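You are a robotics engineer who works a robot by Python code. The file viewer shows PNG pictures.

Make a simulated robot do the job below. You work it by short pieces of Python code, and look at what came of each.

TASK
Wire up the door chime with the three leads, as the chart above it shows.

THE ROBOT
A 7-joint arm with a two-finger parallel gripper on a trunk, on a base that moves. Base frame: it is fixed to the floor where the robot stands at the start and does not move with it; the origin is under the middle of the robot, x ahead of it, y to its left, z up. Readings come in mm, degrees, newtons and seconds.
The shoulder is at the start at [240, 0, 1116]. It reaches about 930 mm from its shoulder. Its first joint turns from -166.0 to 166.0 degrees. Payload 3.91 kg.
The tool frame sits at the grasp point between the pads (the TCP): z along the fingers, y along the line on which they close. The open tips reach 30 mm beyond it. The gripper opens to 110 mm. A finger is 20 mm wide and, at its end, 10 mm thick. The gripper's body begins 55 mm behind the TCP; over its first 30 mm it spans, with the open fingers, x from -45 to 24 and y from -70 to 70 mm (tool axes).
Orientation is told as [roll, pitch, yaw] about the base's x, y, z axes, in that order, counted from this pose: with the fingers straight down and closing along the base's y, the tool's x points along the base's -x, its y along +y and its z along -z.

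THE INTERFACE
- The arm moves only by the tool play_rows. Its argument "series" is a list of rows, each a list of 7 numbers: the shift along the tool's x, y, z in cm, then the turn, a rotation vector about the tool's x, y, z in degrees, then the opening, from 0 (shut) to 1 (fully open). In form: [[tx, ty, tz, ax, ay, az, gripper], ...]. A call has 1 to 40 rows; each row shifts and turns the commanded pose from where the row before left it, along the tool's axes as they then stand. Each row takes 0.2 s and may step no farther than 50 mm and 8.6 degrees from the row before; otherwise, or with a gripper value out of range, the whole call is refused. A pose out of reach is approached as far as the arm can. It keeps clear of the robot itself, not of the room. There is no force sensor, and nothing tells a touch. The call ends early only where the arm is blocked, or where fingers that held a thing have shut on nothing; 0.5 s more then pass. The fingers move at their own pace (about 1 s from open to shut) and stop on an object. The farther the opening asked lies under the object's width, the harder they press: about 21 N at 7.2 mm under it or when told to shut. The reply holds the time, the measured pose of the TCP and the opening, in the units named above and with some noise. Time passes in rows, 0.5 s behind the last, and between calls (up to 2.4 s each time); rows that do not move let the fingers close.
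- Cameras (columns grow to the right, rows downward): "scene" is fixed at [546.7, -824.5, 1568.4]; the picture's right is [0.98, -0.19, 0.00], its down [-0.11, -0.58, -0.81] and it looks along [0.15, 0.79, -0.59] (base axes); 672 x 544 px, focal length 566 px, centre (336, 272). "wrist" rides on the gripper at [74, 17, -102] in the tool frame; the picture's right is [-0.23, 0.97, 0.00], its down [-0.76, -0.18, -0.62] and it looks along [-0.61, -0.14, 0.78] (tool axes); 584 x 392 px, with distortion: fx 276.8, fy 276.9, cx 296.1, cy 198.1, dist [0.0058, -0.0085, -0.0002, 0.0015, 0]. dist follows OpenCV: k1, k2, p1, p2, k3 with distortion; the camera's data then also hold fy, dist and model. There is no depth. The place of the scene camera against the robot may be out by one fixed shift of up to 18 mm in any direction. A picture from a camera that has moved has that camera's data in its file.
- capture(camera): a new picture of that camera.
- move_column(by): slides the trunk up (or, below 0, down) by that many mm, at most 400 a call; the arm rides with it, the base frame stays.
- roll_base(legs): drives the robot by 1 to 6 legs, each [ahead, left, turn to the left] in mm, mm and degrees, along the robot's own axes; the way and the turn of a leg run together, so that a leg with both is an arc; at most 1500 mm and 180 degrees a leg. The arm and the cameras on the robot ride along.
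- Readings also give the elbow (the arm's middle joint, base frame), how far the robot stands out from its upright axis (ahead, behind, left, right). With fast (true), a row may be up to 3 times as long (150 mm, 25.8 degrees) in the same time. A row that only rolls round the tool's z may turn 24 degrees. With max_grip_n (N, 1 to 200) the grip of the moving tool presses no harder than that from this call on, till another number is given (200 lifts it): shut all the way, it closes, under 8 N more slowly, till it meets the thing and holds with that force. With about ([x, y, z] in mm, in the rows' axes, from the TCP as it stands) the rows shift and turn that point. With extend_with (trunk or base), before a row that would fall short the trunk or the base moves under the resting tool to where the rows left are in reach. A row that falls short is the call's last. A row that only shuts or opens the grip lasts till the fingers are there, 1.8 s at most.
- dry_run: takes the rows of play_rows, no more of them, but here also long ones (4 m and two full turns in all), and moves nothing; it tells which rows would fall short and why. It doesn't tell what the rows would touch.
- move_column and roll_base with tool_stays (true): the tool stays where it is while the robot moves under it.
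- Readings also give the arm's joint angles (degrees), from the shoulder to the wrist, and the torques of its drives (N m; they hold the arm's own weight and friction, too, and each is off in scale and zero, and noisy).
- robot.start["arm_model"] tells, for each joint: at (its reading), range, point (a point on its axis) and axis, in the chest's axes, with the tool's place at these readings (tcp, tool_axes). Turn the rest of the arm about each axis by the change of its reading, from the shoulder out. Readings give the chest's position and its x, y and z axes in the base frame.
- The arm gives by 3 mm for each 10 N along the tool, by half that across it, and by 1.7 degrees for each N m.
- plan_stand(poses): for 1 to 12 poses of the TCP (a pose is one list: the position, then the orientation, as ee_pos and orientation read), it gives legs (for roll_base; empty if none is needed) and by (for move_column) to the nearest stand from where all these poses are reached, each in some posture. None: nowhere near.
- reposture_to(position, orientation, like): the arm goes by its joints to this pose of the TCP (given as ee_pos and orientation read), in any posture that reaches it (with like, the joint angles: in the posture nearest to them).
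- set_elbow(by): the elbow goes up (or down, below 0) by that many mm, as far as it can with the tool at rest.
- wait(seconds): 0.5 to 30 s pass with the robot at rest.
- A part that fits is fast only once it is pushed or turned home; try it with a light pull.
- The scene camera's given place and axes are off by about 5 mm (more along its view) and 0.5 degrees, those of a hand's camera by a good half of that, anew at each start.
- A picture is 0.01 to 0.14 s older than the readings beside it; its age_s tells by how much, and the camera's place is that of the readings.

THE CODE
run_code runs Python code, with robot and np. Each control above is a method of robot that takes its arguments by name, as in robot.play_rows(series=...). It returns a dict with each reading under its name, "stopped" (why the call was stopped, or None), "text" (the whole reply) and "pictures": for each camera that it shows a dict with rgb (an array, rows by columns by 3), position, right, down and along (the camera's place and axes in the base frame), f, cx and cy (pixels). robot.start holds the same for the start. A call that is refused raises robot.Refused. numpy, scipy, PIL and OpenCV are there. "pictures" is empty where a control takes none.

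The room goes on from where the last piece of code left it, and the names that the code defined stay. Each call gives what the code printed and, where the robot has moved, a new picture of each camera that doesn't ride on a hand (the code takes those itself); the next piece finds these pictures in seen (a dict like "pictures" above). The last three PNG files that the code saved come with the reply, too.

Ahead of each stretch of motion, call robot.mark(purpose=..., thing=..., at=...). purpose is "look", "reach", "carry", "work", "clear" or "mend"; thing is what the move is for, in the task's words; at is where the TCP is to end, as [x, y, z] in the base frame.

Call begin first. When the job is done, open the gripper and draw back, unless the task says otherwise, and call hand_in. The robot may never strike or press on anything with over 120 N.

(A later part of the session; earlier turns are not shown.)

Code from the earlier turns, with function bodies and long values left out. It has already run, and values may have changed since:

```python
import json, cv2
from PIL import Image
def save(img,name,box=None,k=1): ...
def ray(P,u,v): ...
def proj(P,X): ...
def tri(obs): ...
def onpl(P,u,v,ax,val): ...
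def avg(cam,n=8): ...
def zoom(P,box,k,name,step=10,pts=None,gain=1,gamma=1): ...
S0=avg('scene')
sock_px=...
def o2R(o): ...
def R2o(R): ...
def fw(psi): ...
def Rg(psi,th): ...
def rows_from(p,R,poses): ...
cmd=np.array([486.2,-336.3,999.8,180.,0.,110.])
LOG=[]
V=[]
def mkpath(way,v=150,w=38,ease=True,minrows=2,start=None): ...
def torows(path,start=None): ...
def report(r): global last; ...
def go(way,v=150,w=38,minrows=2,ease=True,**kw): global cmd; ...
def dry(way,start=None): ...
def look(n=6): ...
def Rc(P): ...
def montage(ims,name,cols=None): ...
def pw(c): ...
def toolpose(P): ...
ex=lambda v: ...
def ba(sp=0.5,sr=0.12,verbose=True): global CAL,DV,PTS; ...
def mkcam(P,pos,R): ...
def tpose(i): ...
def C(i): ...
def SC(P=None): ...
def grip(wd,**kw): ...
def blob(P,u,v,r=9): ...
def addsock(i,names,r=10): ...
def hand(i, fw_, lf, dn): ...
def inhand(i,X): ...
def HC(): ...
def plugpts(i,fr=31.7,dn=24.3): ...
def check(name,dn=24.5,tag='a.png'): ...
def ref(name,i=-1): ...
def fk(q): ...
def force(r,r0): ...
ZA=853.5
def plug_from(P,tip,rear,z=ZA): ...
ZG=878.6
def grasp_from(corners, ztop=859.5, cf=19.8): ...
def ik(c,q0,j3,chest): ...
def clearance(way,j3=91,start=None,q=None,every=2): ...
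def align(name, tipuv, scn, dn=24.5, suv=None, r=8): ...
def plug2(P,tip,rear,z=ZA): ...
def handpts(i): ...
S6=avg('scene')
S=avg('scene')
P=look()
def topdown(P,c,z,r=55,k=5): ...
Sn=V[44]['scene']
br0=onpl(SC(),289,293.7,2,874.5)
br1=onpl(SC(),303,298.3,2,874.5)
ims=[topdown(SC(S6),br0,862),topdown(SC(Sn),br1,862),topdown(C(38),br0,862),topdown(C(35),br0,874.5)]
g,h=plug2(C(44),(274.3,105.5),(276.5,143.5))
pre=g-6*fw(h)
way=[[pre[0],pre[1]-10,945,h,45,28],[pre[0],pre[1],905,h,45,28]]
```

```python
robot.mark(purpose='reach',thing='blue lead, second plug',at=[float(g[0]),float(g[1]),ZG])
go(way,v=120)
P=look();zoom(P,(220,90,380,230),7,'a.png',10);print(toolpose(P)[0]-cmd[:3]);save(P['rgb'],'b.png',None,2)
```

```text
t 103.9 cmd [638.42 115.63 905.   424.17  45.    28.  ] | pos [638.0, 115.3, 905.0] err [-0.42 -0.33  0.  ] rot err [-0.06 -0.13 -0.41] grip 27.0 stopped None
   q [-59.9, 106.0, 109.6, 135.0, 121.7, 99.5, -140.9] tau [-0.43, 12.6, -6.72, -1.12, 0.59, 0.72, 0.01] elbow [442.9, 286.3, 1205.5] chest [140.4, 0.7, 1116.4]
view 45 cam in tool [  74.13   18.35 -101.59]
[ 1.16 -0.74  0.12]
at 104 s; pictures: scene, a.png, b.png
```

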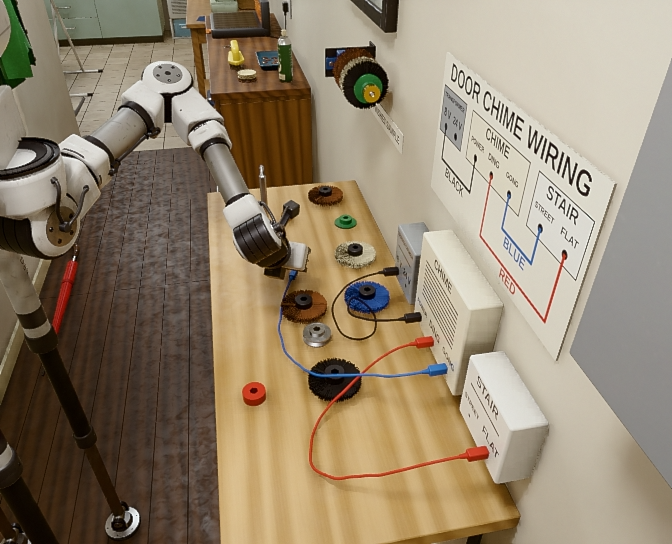

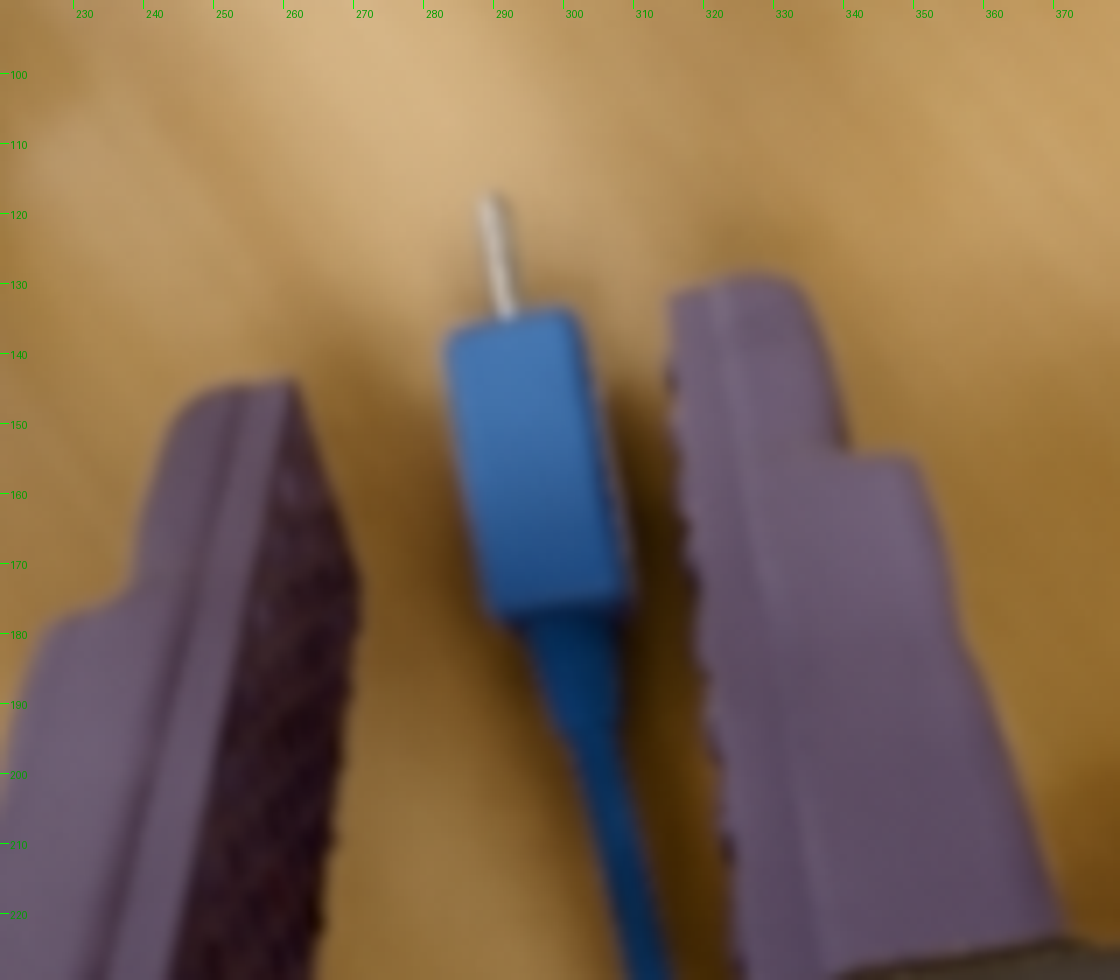

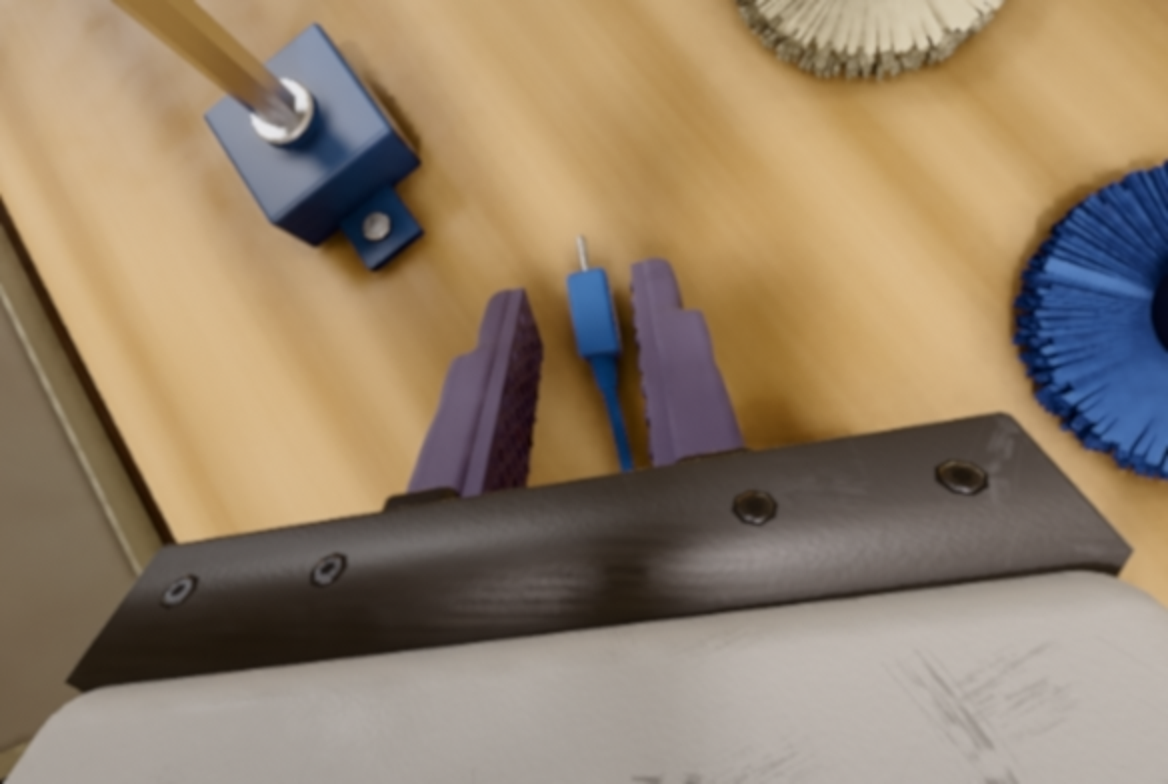

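```python
g,h=grasp_from([(282.5,137),(301.3,132.7),(308.5,174.5),(289.7,178.6)],cf=19.6)
go([[g[0],g[1],ZG,h,45,20]],v=60);print('F',force(last,LOG[-2][1]))
grip(0);P=look();iG=len(V)-1;print(toolpose(P)[0]-cmd[:3])
assert 10<last['grip_width']<14
robot.mark(purpose='carry',thing='blue lead, second plug to the STREET socket',at=[773,-353,972])
way=[[615,108,912,h,45,0],[610,65,1000,420,45,0],[650,-100,1070,392,45,0],[705,-250,1085,368,45,0]]
dry(way);go(way,v=140)
P=look();P['scene']=avg('scene');zoom(P['scene'],(220,260,460,490),4,'a.png',20)
montage([zoom(V[iG],(245,90,335,200),8,None),zoom(V[-1],(245,90,335,200),8,None)],'b.png')
```

```text
len 27.150566370328765 wid 12.219308251634061 11.959300134009764 heading 424.38792742633757 centre [648.86 139.97 859.5 ] grasp [640.39 122.29 859.5 ]
t 105.2 cmd [640.39 122.29 878.6  424.39  45.    20.  ] | pos [640.9, 119.9, 879.1] err [ 0.51 -2.39  0.5 ] rot err [-0.03 -0.06 -0.06] grip 20.9 stopped None
   q [-59.0, 103.6, 113.5, 133.3, 125.2, 98.5, -142.0] tau [-0.92, 13.33, -6.38, -0.49, 0.58, 0.69, 0.06] elbow [448.9, 284.8, 1187.3] chest [140.4, 0.7, 1116.3]
F [ 0.53  0.31 -0.49]
t 106.0 cmd [640.39 122.29 878.6  424.39  45.     0.  ] | pos [641.0, 119.9, 879.2] err [ 0.61 -2.39  0.6 ] rot err [-0.06 -0.13 -0.13] grip 12.3 stopped None
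   q [-59.0, 103.7, 113.5, 133.3, 125.2, 98.5, -142.0] tau [-0.32, 13.64, -6.32, -0.22, 0.42, 0.73, 0.05] elbow [448.9, 284.8, 1187.3] chest [140.4, 0.7, 1116.4]
view 46 cam in tool [  74.07   18.18 -102.08]
[ 1.72 -3.19  1.  ]
every row is in reach
t 110.5 cmd [ 705. -250. 1085.  368.   45.    0.] | pos [704.1, -252.5, 1085.0] err [-0.9 -2.5 -0. ] rot err [-0.22  0.07 -0.21] grip 12.2 stopped None
   q [-21.5, 112.2, 85.3, 117.1, 111.8, 94.9, -103.8] tau [0.01, 13.26, -7.82, -3.31, 0.93, 0.28, 0.03] elbow [561.2, 89.2, 1253.7] chest [140.4, 0.7, 1116.1]
view 47 cam in tool [  73.25   17.48 -102.11]
at 111 s; pictures: scene, a.png, b.png
```

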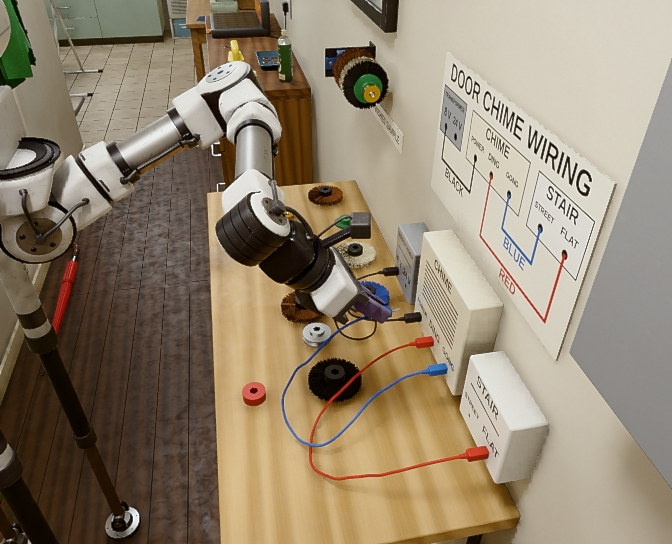

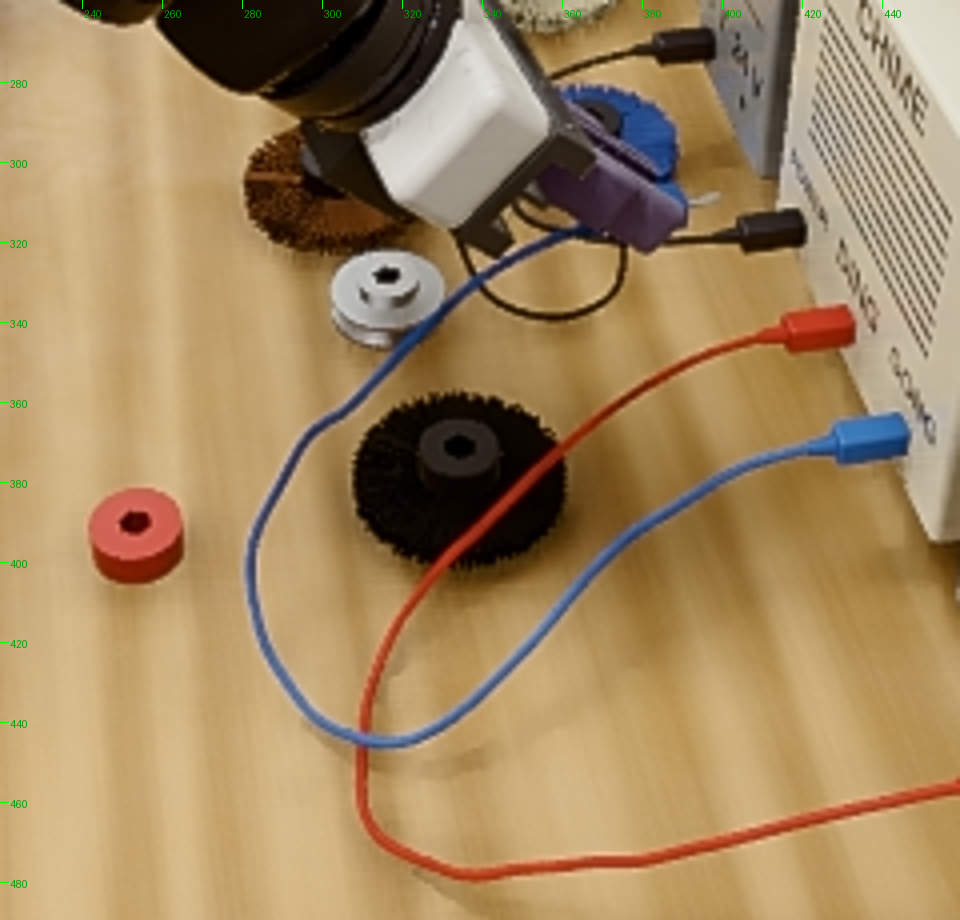

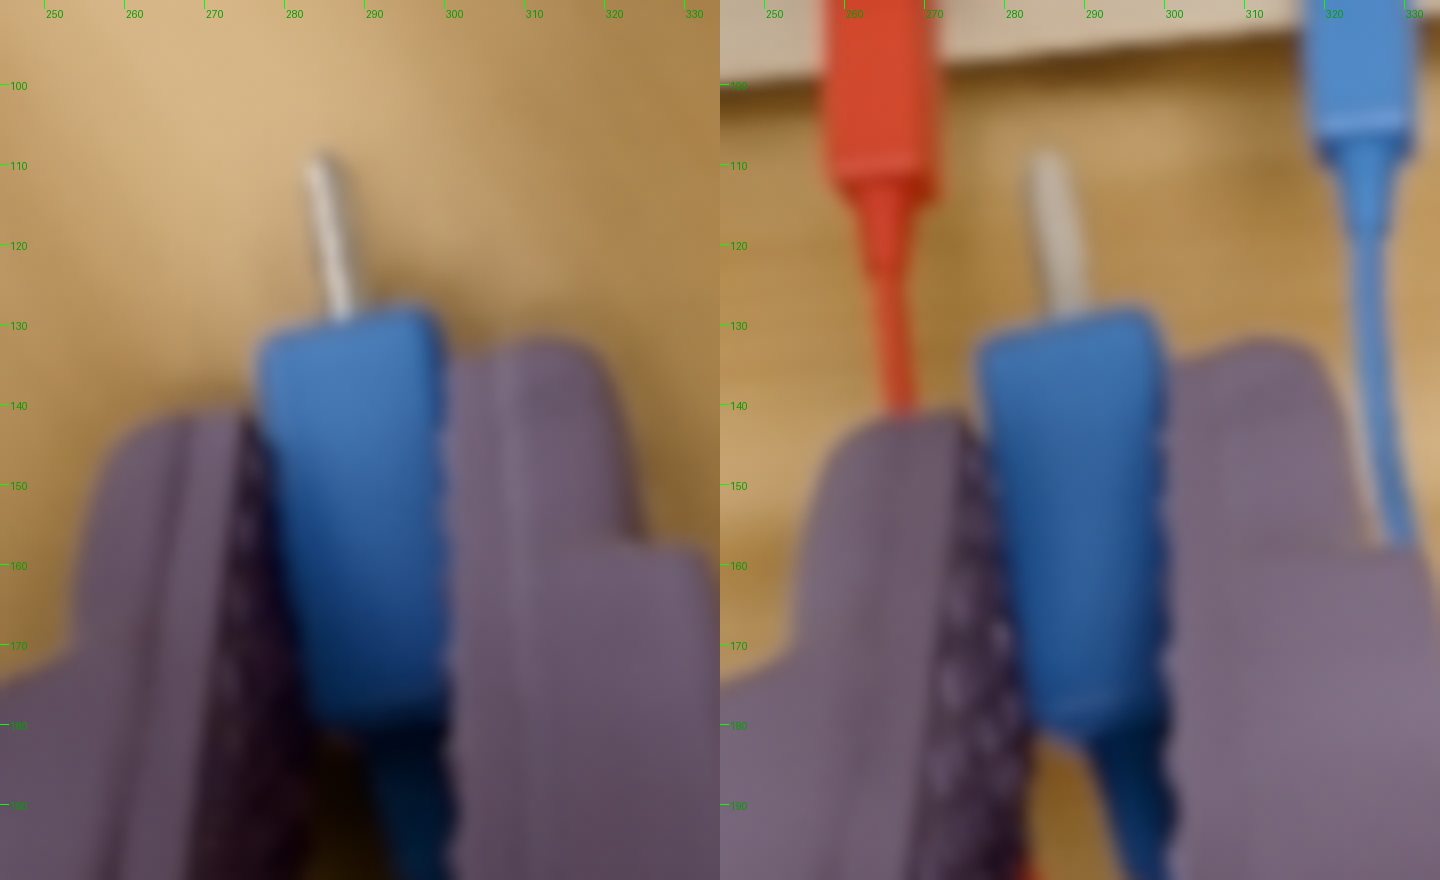

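```python
go([[735,-330,1035,361,45,0],[758,-352.5,978,360,45,0],[773,-353.4,972,360,45,0]],v=120)
P=check('STREET');save(P['rgb'],'b.png',None,2)
```

```text
t 112.9 cmd [ 773.  -353.4  972.   360.    45.     0. ] | pos [771.3, -355.8, 972.0] err [-1.7 -2.4  0. ] rot err [-0.21  0.2  -0.31] grip 12.2 stopped None
   q [-5.6, 101.4, 99.9, 98.1, 125.3, 82.1, -98.3] tau [-0.02, 17.3, -8.48, -2.13, 0.95, 0.08, 0.06] elbow [597.5, 1.8, 1181.9] chest [140.4, 0.8, 1116.1]
view 48 cam in tool [  72.99   17.36 -101.19]
[-1.81 -2.85 -0.94]
at 113 s; pictures: scene, a.png, b.png
```

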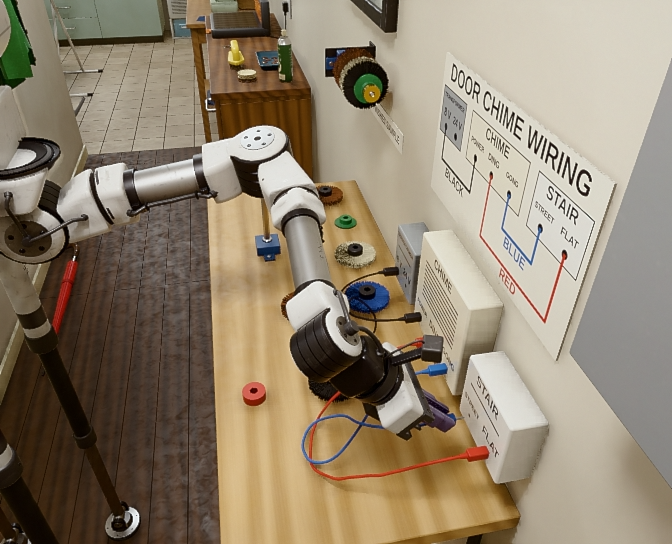

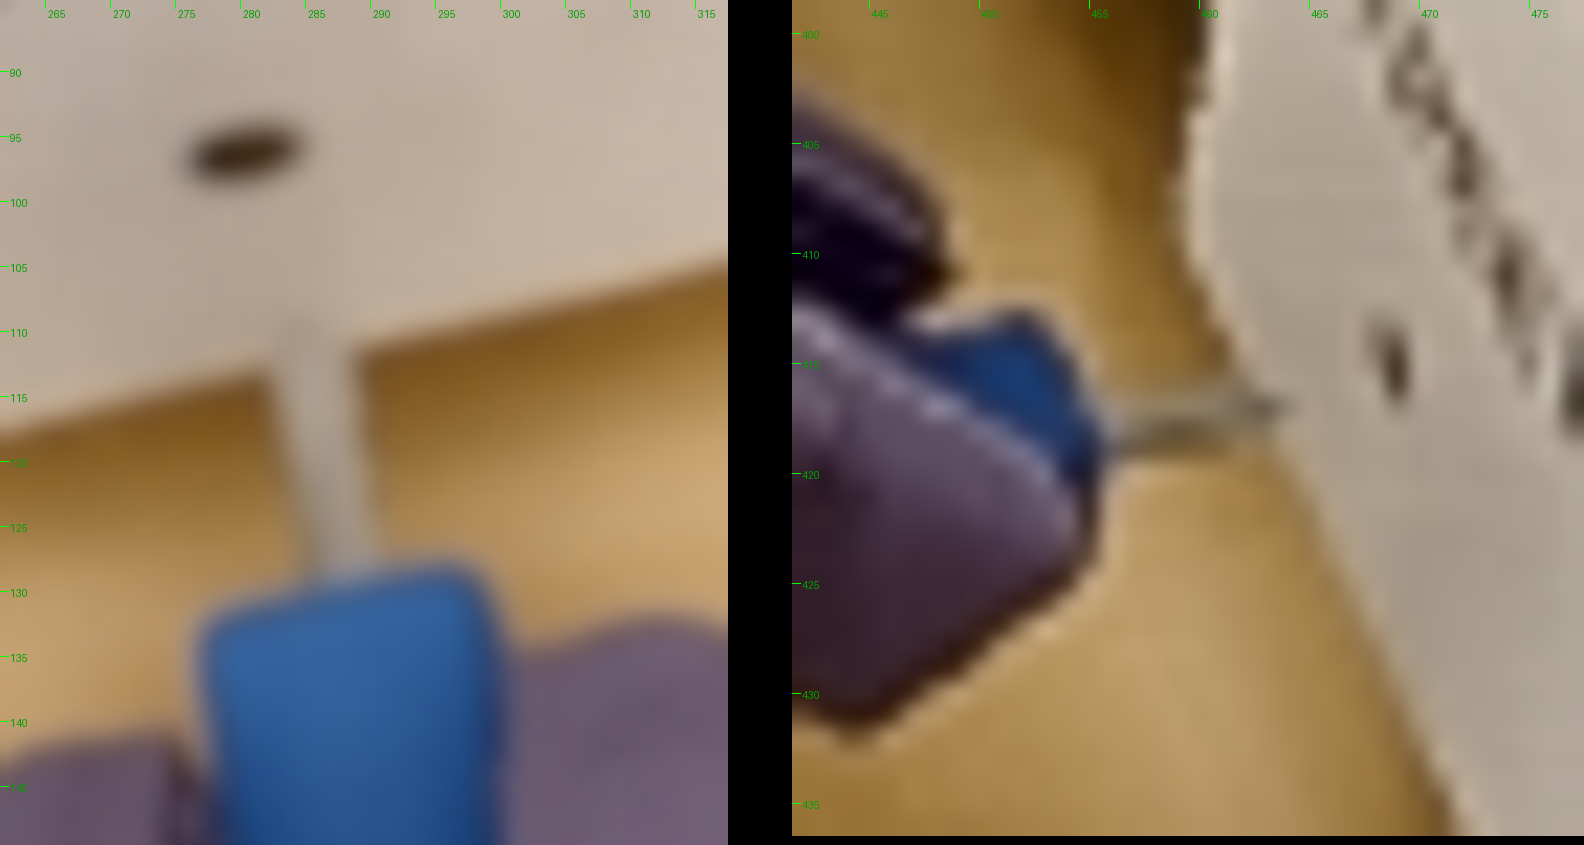

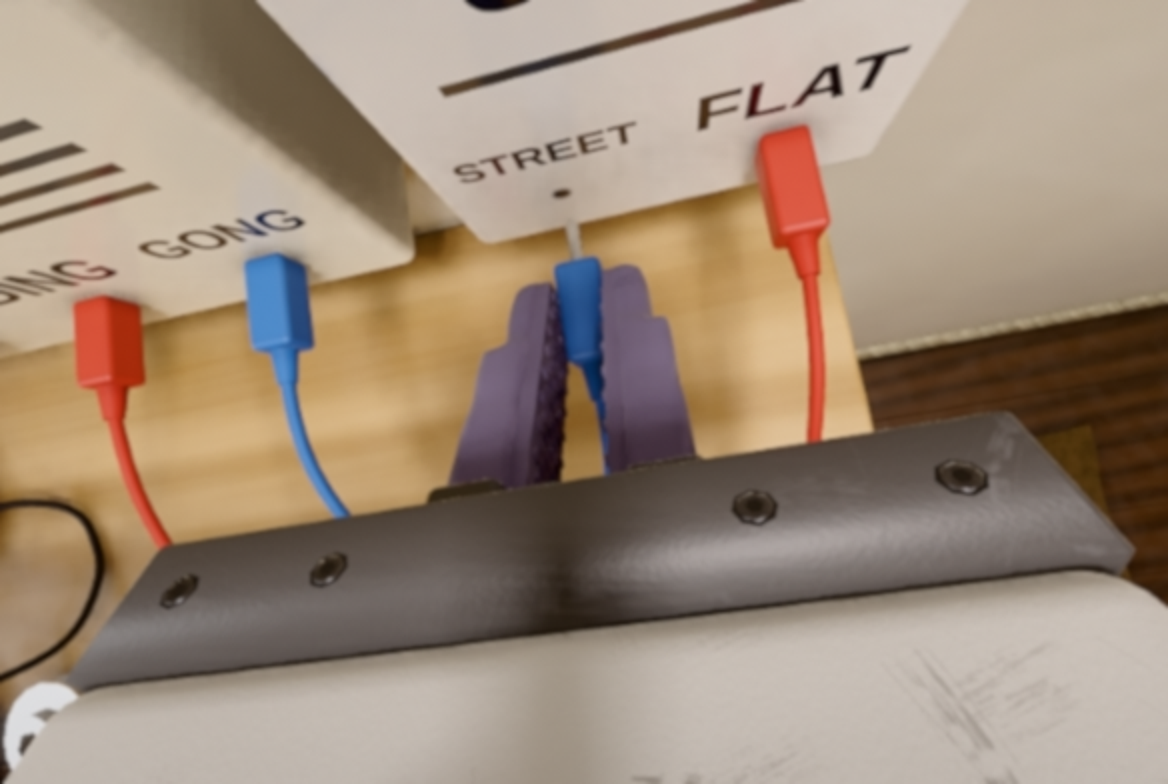

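```python
align('STREET',(285.2,107.7),(461,417.4),25.5);align('STREET',(285.2,107.7),(457,418.1),25.5)
# depth gauge: track the printed label on the box's face between wrist views
iR=len(V)-1;sR=onpl(HC(),*blob(V[iR],280.3,96.3,8),2,-25.5)
def facepatch(i,s):
    Y,Z=np.meshgrid(np.arange(-24,24,.4),np.arange(10,28,.5));uv=proj(HC(),np.stack([np.zeros(Y.size),Y.ravel(),Z.ravel()],1)+s).reshape(Y.shape+(2,)).astype(np.float32)
    a=cv2.remap(V[i]['rgb'].mean(2).astype(np.float32),uv[...,0],uv[...,1],cv2.INTER_CUBIC);a=a/cv2.GaussianBlur(a,(0,0),10);a-=a.mean();return a/np.linalg.norm(a)
T=facepatch(iR,sR)
def face(i=-1):
    e=sR-(V[i]['cmd'][:3]-V[iR]['cmd'][:3])
    b=max((float((facepatch(i,e+[dx,dy,0])*T).sum()),dx,dy) for dx in np.arange(-4,9,.1) for dy in np.arange(-1.5,1.6,.3))
    print('ncc %.2f face in hand %.2f lag %.2f dy %.2f travelled %.2f'%(b[0],e[0]+b[1],b[1],b[2],sR[0]-e[0]-b[1]));return e[0]+b[1]
face()
```

```text
socket px (280.34, 96.36) socket [ 56.25   1.7  -25.5 ] tip [ 48.99   0.03 -25.5 ] gap 7.259991103928371 dy 1.6719040787027062 dz 0.115358214195453
socket px (280.34, 96.36) socket [ 56.25   1.7  -25.5 ] tip [ 48.99   0.03 -25.5 ] gap 7.259991103928371 dy 1.6719040787027062 dz 0.1973426092712316
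ncc 1.00 face in hand 56.25 lag 0.00 dy 0.00 travelled -0.00
at 113 s; pictures: none, as the robot has not moved
```

```python
free=last
robot.mark(purpose='work',thing='blue plug into the STREET socket',at=[795,-351.8,972.3])
go([cmd+[4.5,1.6,0.3,0,0,0],cmd+[12,1.6,0.3,0,0,0]],v=14);print('F',force(last,free))
P=check('STREET');face()
```

```text
t 114.6 cmd [ 785.  -351.8  972.3  360.    45.     0. ] | pos [782.4, -355.3, 973.1] err [-2.6 -3.5  0.8] rot err [-0.35  0.4  -0.65] grip 12.2 stopped None
   q [-5.9, 101.2, 99.8, 96.6, 125.1, 80.9, -96.7] tau [-1.94, 17.83, -8.65, -3.94, 1.24, 0.61, 0.1] elbow [593.0, 3.5, 1180.5] chest [140.3, 0.5, 1116.1]
F [-2.45 -1.92 -0.33]
view 49 cam in tool [  73.39   16.28 -101.22]
[-2.53 -2.61  0.18]
ncc 0.97 face in hand 44.85 lag 0.60 dy 0.30 travelled 11.40
at 115 s; pictures: scene, a.png
```

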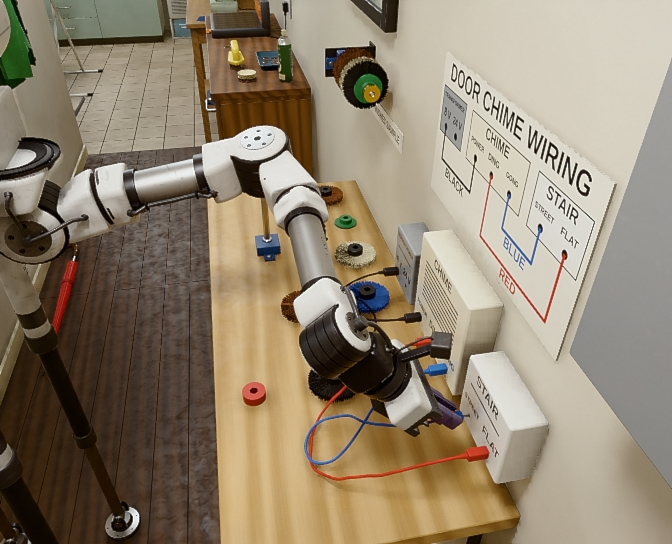

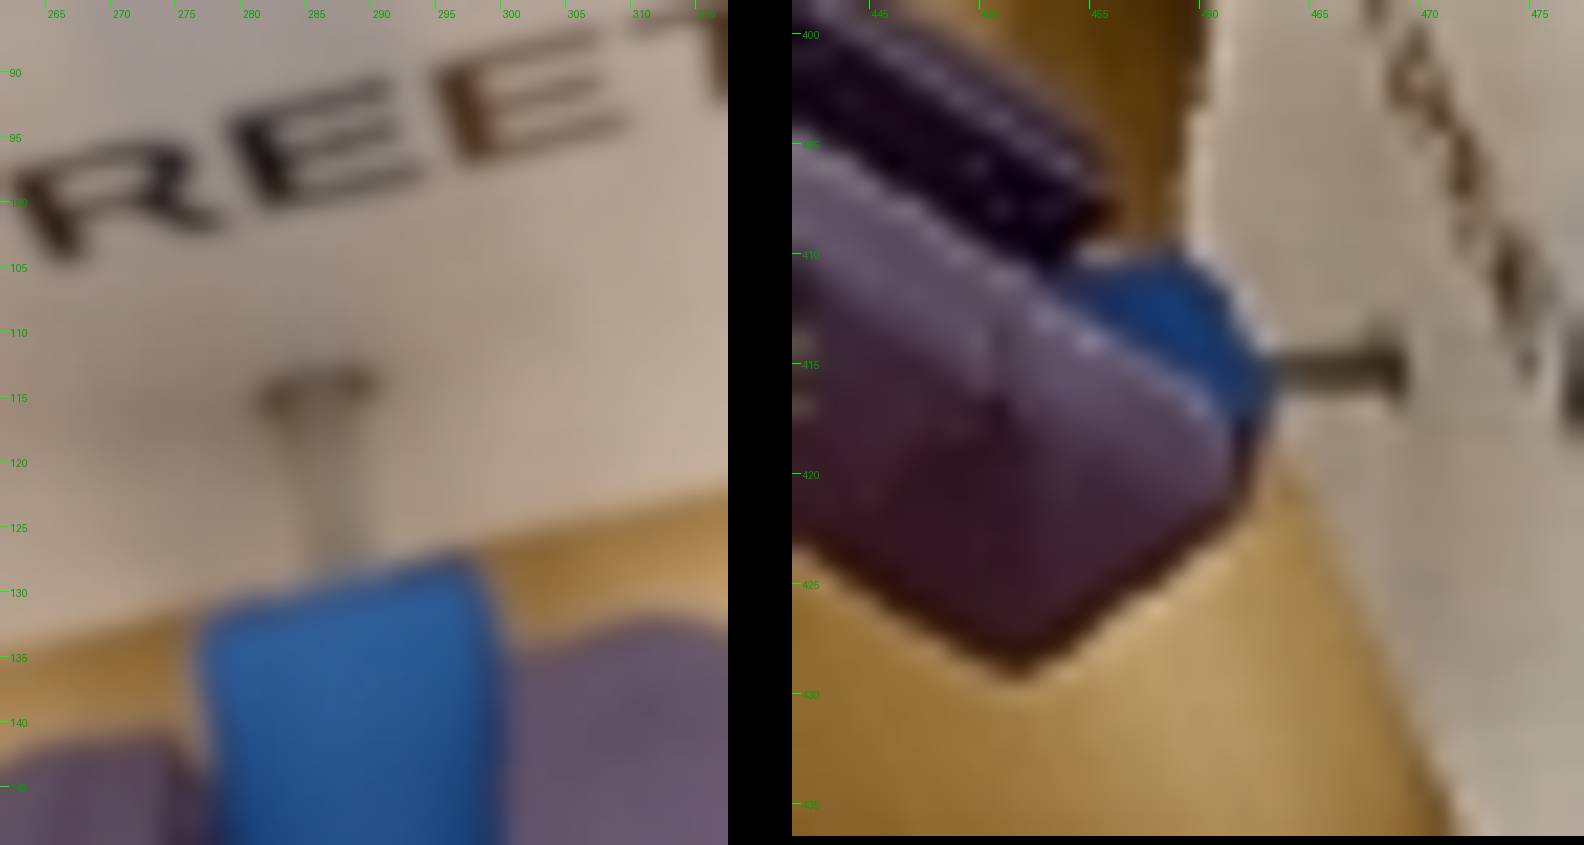

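```python
go([[800.3,cmd[1]-0.2,cmd[2],360,45,0]],v=16);print('F',force(last,free));look();x=face()
dep=48.99-x;print('depth',dep)
if dep>14.1:
    go([[829.25-x-2.2,cmd[1],cmd[2],360,45,0]],v=15);print('F',force(last,free))
P=check('STREET',tag='b.png');print('depth',48.99-face())
montage([zoom(V[i],(268,100,312,150),12,None,5,gain=1.2) for i in (-2,-1)],'a.png')
```

```text
t 116.1 cmd [ 800.3 -352.   972.3  360.    45.     0. ] | pos [793.5, -354.4, 973.6] err [-6.8 -2.4  1.3] rot err [-0.07  0.7  -0.27] grip 12.2 stopped None
   q [-5.4, 100.9, 99.8, 94.1, 124.5, 80.1, -94.8] tau [-3.1, 20.27, -8.77, -6.83, 3.07, -0.13, 0.17] elbow [595.9, 1.2, 1174.7] chest [140.4, 0.1, 1115.6]
F [-11.8    1.66  -1.12]
view 50 cam in tool [  73.77   18.34 -100.96]
ncc 0.93 face in hand 33.95 lag 5.00 dy 0.00 travelled 22.30
depth 15.042653139279558
t 117.2 cmd [ 793.1 -352.   972.3  360.    45.     0. ] | pos [793.2, -354.2, 973.2] err [ 0.1 -2.2  0.9] rot err [-0.28  0.2  -0.48] grip 12.2 stopped None
   q [-5.7, 101.0, 99.9, 94.8, 125.3, 80.0, -95.5] tau [-2.23, 18.62, -7.92, -1.86, 0.67, 0.82, -0.02] elbow [596.6, 1.4, 1180.3] chest [140.3, -0.0, 1116.1]
F [ 2.25 -3.7  -1.55]
view 51 cam in tool [  73.71   16.69 -102.71]
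[-0.81 -2.06  1.49]
ncc 0.94 face in hand 34.24 lag -1.90 dy 0.00 travelled 22.00
depth 14.745306278559092
at 117 s; pictures: scene, b.png, a.png
```

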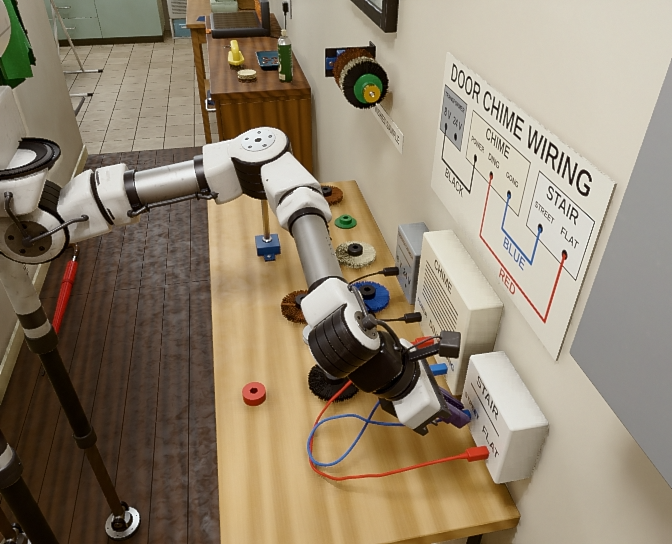

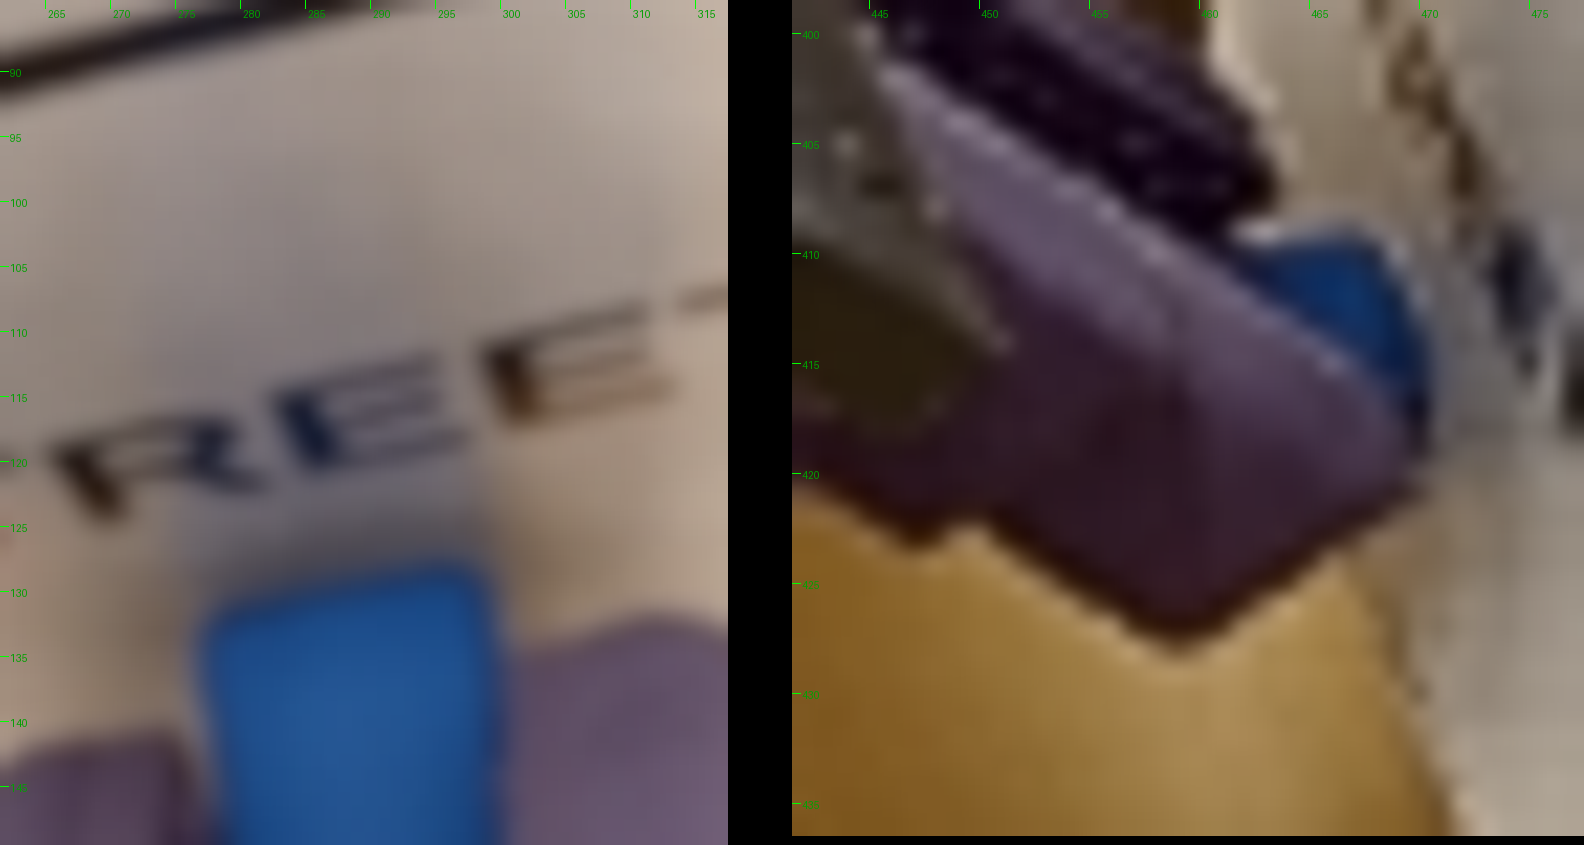

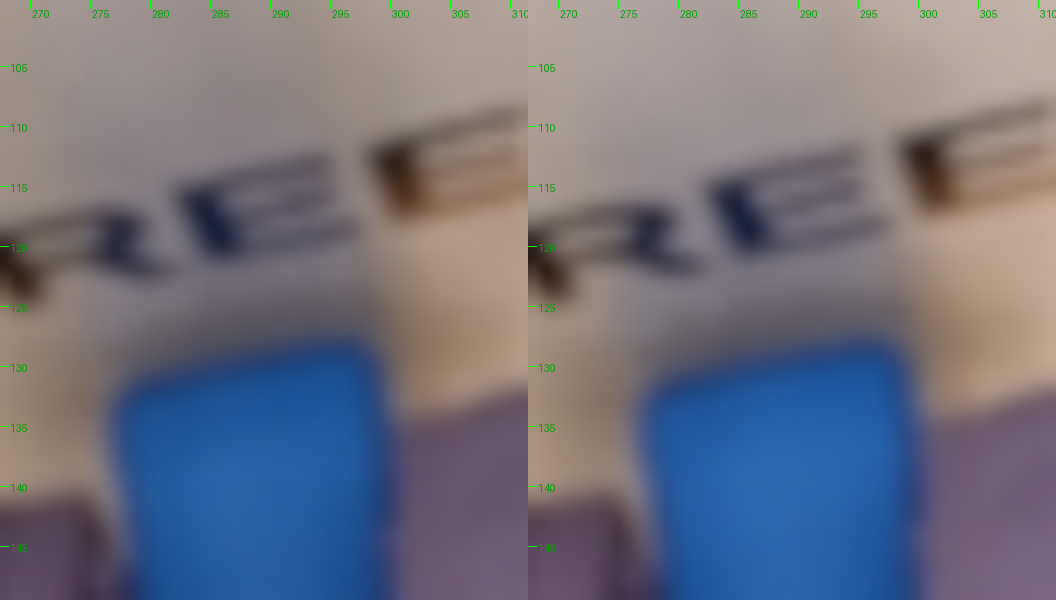

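```python
robot.mark(purpose='clear',thing='blue plug in the STREET socket',at=[770,-348,1012])
grip(27)
go([[770,-348,1012,360,45,28]],ease=False)
P=look();save(P['rgb'],'b.png',None,2)
robot.mark(purpose='mend',thing='brown brush wheel that the blue lead pushed aside',at=[float(br1[0]),float(br1[1]),897])
way=[[715,-200,1035,364,28,40],[665,-10,1005,370,5,52],[br1[0],br1[1],950,370,0,52]]
dry(way);go(way,v=170)
P=look();save(P['rgb'],'c.png',None,2);P['scene']=avg('scene');print(toolpose(P)[0]-cmd[:3])
ims=[topdown(C(35),br0,862),topdown(C(-1),br1,862),topdown(C(35),br0,874.5),topdown(C(-1),br1,874.5)]
montage([Image.fromarray(np.clip(255*(np.clip(i,0,255)/255)**0.7,0,255).astype(np.uint8)) for i in ims],'a.png',2)
```

```text
t 118.1 cmd [ 793.1 -352.   972.3  360.    45.    27. ] | pos [792.1, -353.7, 972.0] err [-1.  -1.7 -0.3] rot err [-0.07 -0.1  -0.17] grip 26.9 stopped None
   q [-5.6, 101.0, 100.1, 95.1, 125.5, 80.4, -95.9] tau [-0.84, 18.5, -9.01, -2.32, 0.79, 0.27, 0.04] elbow [594.9, 0.3, 1178.5] chest [140.0, 0.3, 1116.1]
t 118.9 cmd [ 770. -348. 1012.  360.   45.   28.] | pos [768.1, -350.7, 1012.2] err [-1.9 -2.7  0.2] rot err [-0.14 -0.1  -0.24] grip 26.9 stopped None
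   q [-7.1, 104.4, 96.3, 99.2, 122.0, 84.1, -96.1] tau [-0.6, 16.29, -8.39, -3.2, 0.77, 0.3, 0.15] elbow [590.7, 8.4, 1202.4] chest [139.9, 0.3, 1116.1]
view 52 cam in tool [  75.43   15.49 -102.75]
every row is in reach
t 122.4 cmd [655.43  28.16 950.   370.     0.    52.  ] | pos [654.5, 26.9, 950.7] err [-0.93 -1.26  0.7 ] rot err [ 0.12 -0.08 -0.4 ] grip 52.5 stopped None
   q [-64.2, 93.8, 85.9, 120.7, 84.7, 91.6, -66.3] tau [-0.07, 13.44, -7.96, -1.27, 0.11, 0.06, 0.05] elbow [424.3, 306.9, 1142.9] chest [139.9, 0.3, 1116.1]
view 53 cam in tool [  74.56   16.36 -103.2 ]
[-0.4  -0.51  2.27]
at 122 s; pictures: scene, b.png, c.png, a.png
```

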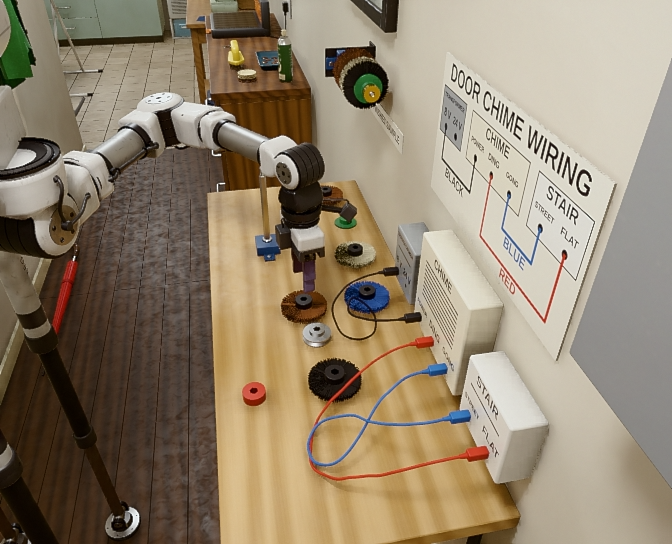

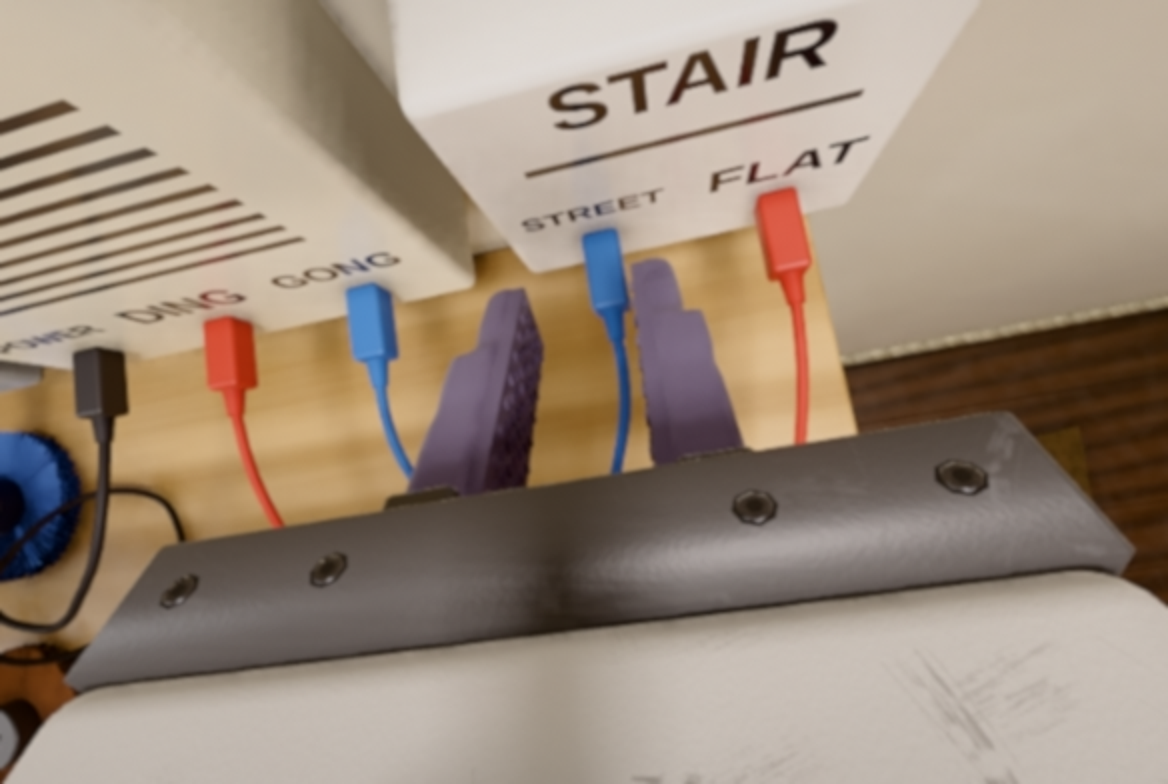

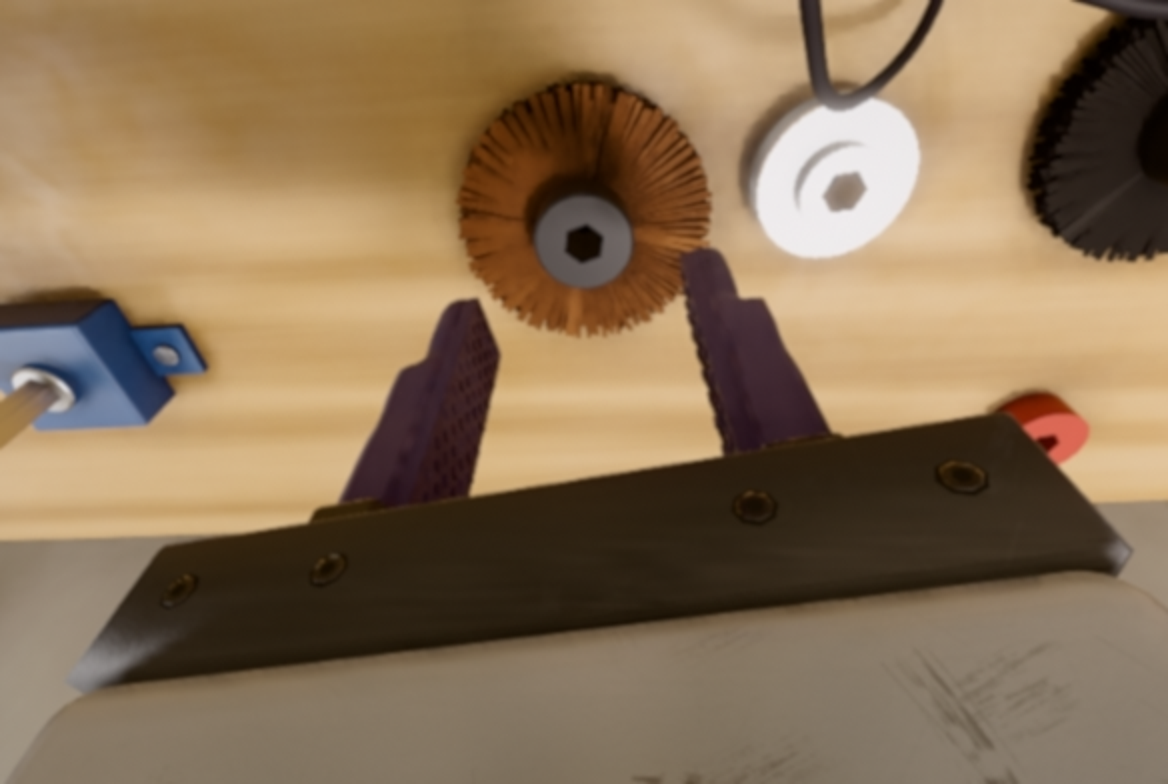

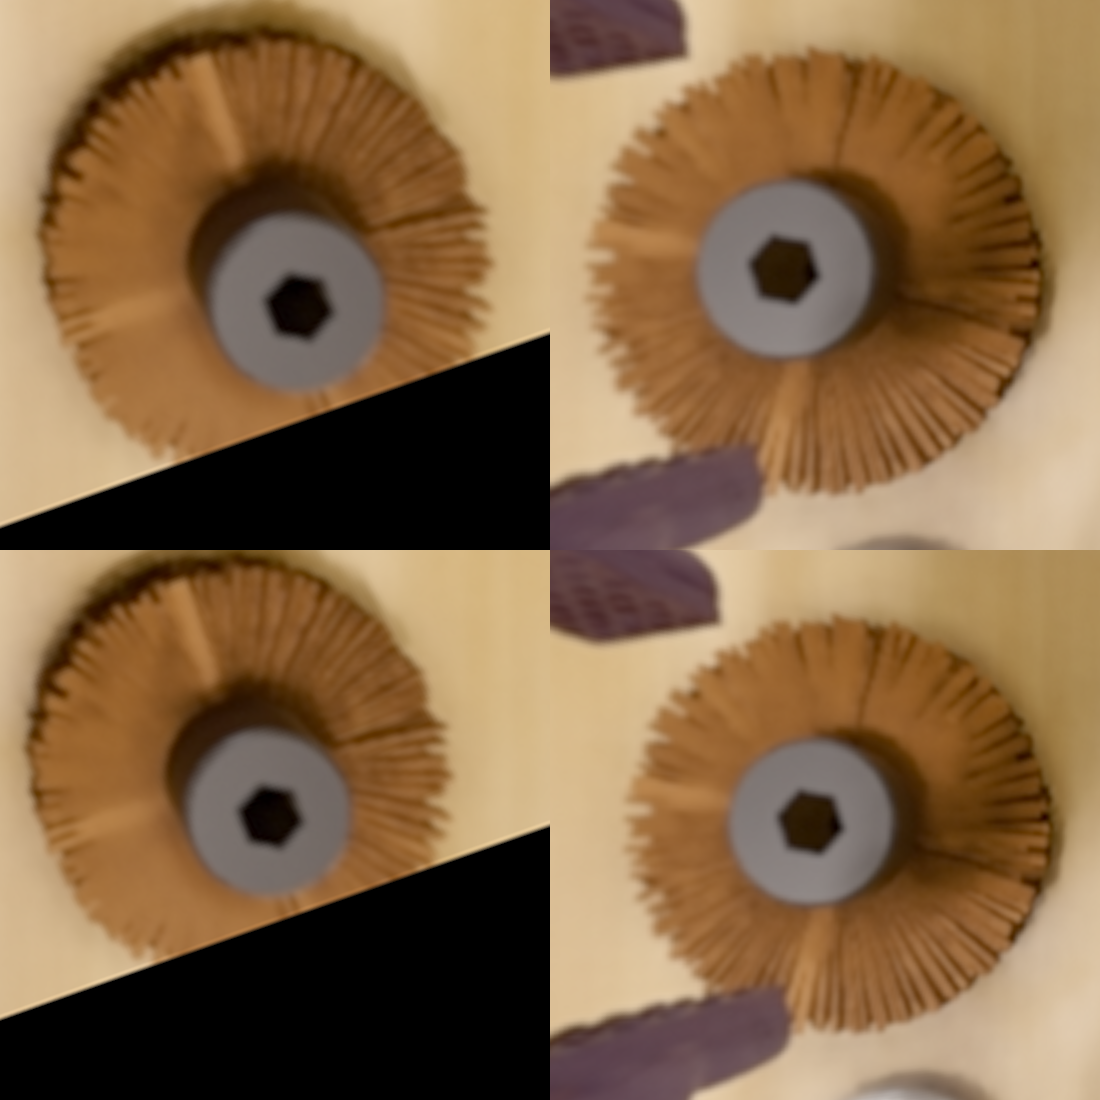

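```python
go([[654.8,28.8,897,370,0,50]],v=80);print('F',force(last,LOG[-2][1]))
grip(24)
assert 28<last['grip_width']<38
robot.mark(purpose='mend',thing='brown brush wheel back to its place',at=[630.2,48.2,897])
go([[650,32.5,903,359,0,24],[635,44.5,903,319,0,24],[630.2,48.2,897.2,308,0,24]],v=60);print('F',force(last,LOG[-2][1]))
robot.mark(purpose='clear',thing='brown brush wheel',at=[530,80,1040])
grip(56)
go([[628,49,960,308,0,70]],ease=False)
P=look();iB=len(V)-1
go([[590,60,1020,308,0,100],[530,80,1040,308,0,110]])
Sf=avg('scene');P=look()
ims=[topdown(C(35),br0,862),topdown(C(iB),br0,862),topdown(SC(S6),br0,862),topdown(SC(Sf),br0,862)]
montage([Image.fromarray(np.clip(255*(np.clip(i,0,255)/255)**0.7,0,255).astype(np.uint8)) for i in ims],'a.png',2)
montage([zoom(S0,(230,170,400,420),4,None,20),zoom(Sf,(230,170,400,420),4,None,20)],'b.png')
zoom(Sf,(360,245,520,480),5,'c.png',20,list(sock_px.values()))
```

```text
t 124.1 cmd [654.8  28.8 897.  370.    0.   50. ] | pos [652.7, 28.5, 897.5] err [-2.1 -0.3  0.5] rot err [ 0.12 -0.08 -0.4 ] grip 49.7 stopped None
   q [-64.3, 90.5, 92.5, 121.0, 91.0, 87.7, -66.4] tau [-0.07, 13.59, -8.18, -0.47, 0.12, 0.05, 0.09] elbow [427.3, 309.5, 1116.5] chest [140.0, 0.3, 1116.1]
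F [ 0.36  0.29 -0.94]
t 124.9 cmd [654.8  28.8 897.  370.    0.   24. ] | pos [652.7, 28.4, 897.4] err [-2.1 -0.4  0.4] rot err [ 0.12 -0.08 -0.4 ] grip 32.9 stopped None
   q [-64.3, 90.5, 92.5, 121.0, 91.1, 87.7, -66.4] tau [-0.2, 13.57, -8.25, -0.3, 0.02, 0.11, 0.07] elbow [427.3, 309.5, 1116.5] chest [140.0, 0.3, 1116.1]
t 127.6 cmd [630.2  48.2 897.2 308.    0.   24. ] | pos [631.2, 46.8, 897.4] err [ 1.  -1.4  0.2] rot err [ 0.28 -0.03 -0.  ] grip 32.9 stopped None
   q [-69.4, 90.6, 92.6, 125.3, 91.2, 87.5, -3.9] tau [-1.29, 13.51, -8.19, -0.28, -0.08, 0.15, 0.09] elbow [398.3, 324.7, 1120.2] chest [140.0, 0.3, 1116.5]
F [ 0.46 -0.29 -0.11]
t 128.4 cmd [630.2  48.2 897.2 308.    0.   56. ] | pos [631.2, 46.9, 897.7] err [ 1.  -1.3  0.5] rot err [ 0.12 -0.16 -0.5 ] grip 56.0 stopped None
   q [-69.4, 90.7, 92.6, 125.3, 91.1, 87.5, -3.4] tau [-0.43, 13.23, -7.81, -0.57, 0.0, 0.08, 0.05] elbow [398.3, 324.7, 1120.2] chest [140.0, 0.3, 1116.5]
t 129.5 cmd [628.  49. 960. 308.   0.  70.] | pos [629.8, 47.5, 961.6] err [ 1.8 -1.5  1.6] rot err [ 0.12 -0.16 -0.5 ] grip 69.6 stopped None
   q [-69.7, 94.7, 84.1, 124.9, 83.0, 92.2, -3.1] tau [-0.21, 13.32, -7.46, -1.42, -0.01, 0.2, 0.07] elbow [395.5, 324.2, 1148.7] chest [140.1, 0.3, 1115.6]
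view 54 cam in tool [  73.04   16.49 -102.16]
t 131.3 cmd [ 530.   80. 1040.  308.    0.  110.] | pos [530.3, 78.1, 1041.8] err [ 0.3 -1.9  1.8] rot err [-0.04 -0.28 -0.3 ] grip 107.6 stopped None
   q [-86.8, 101.0, 68.8, 137.5, 67.1, 95.6, -1.7] tau [-0.06, 10.91, -6.24, -3.8, -0.13, 0.23, 0.04] elbow [292.8, 350.4, 1197.8] chest [140.0, 0.3, 1116.3]
view 55 cam in tool [  72.83   15.6  -101.8 ]
at 131 s; pictures: scene, a.png, b.png, c.png
```

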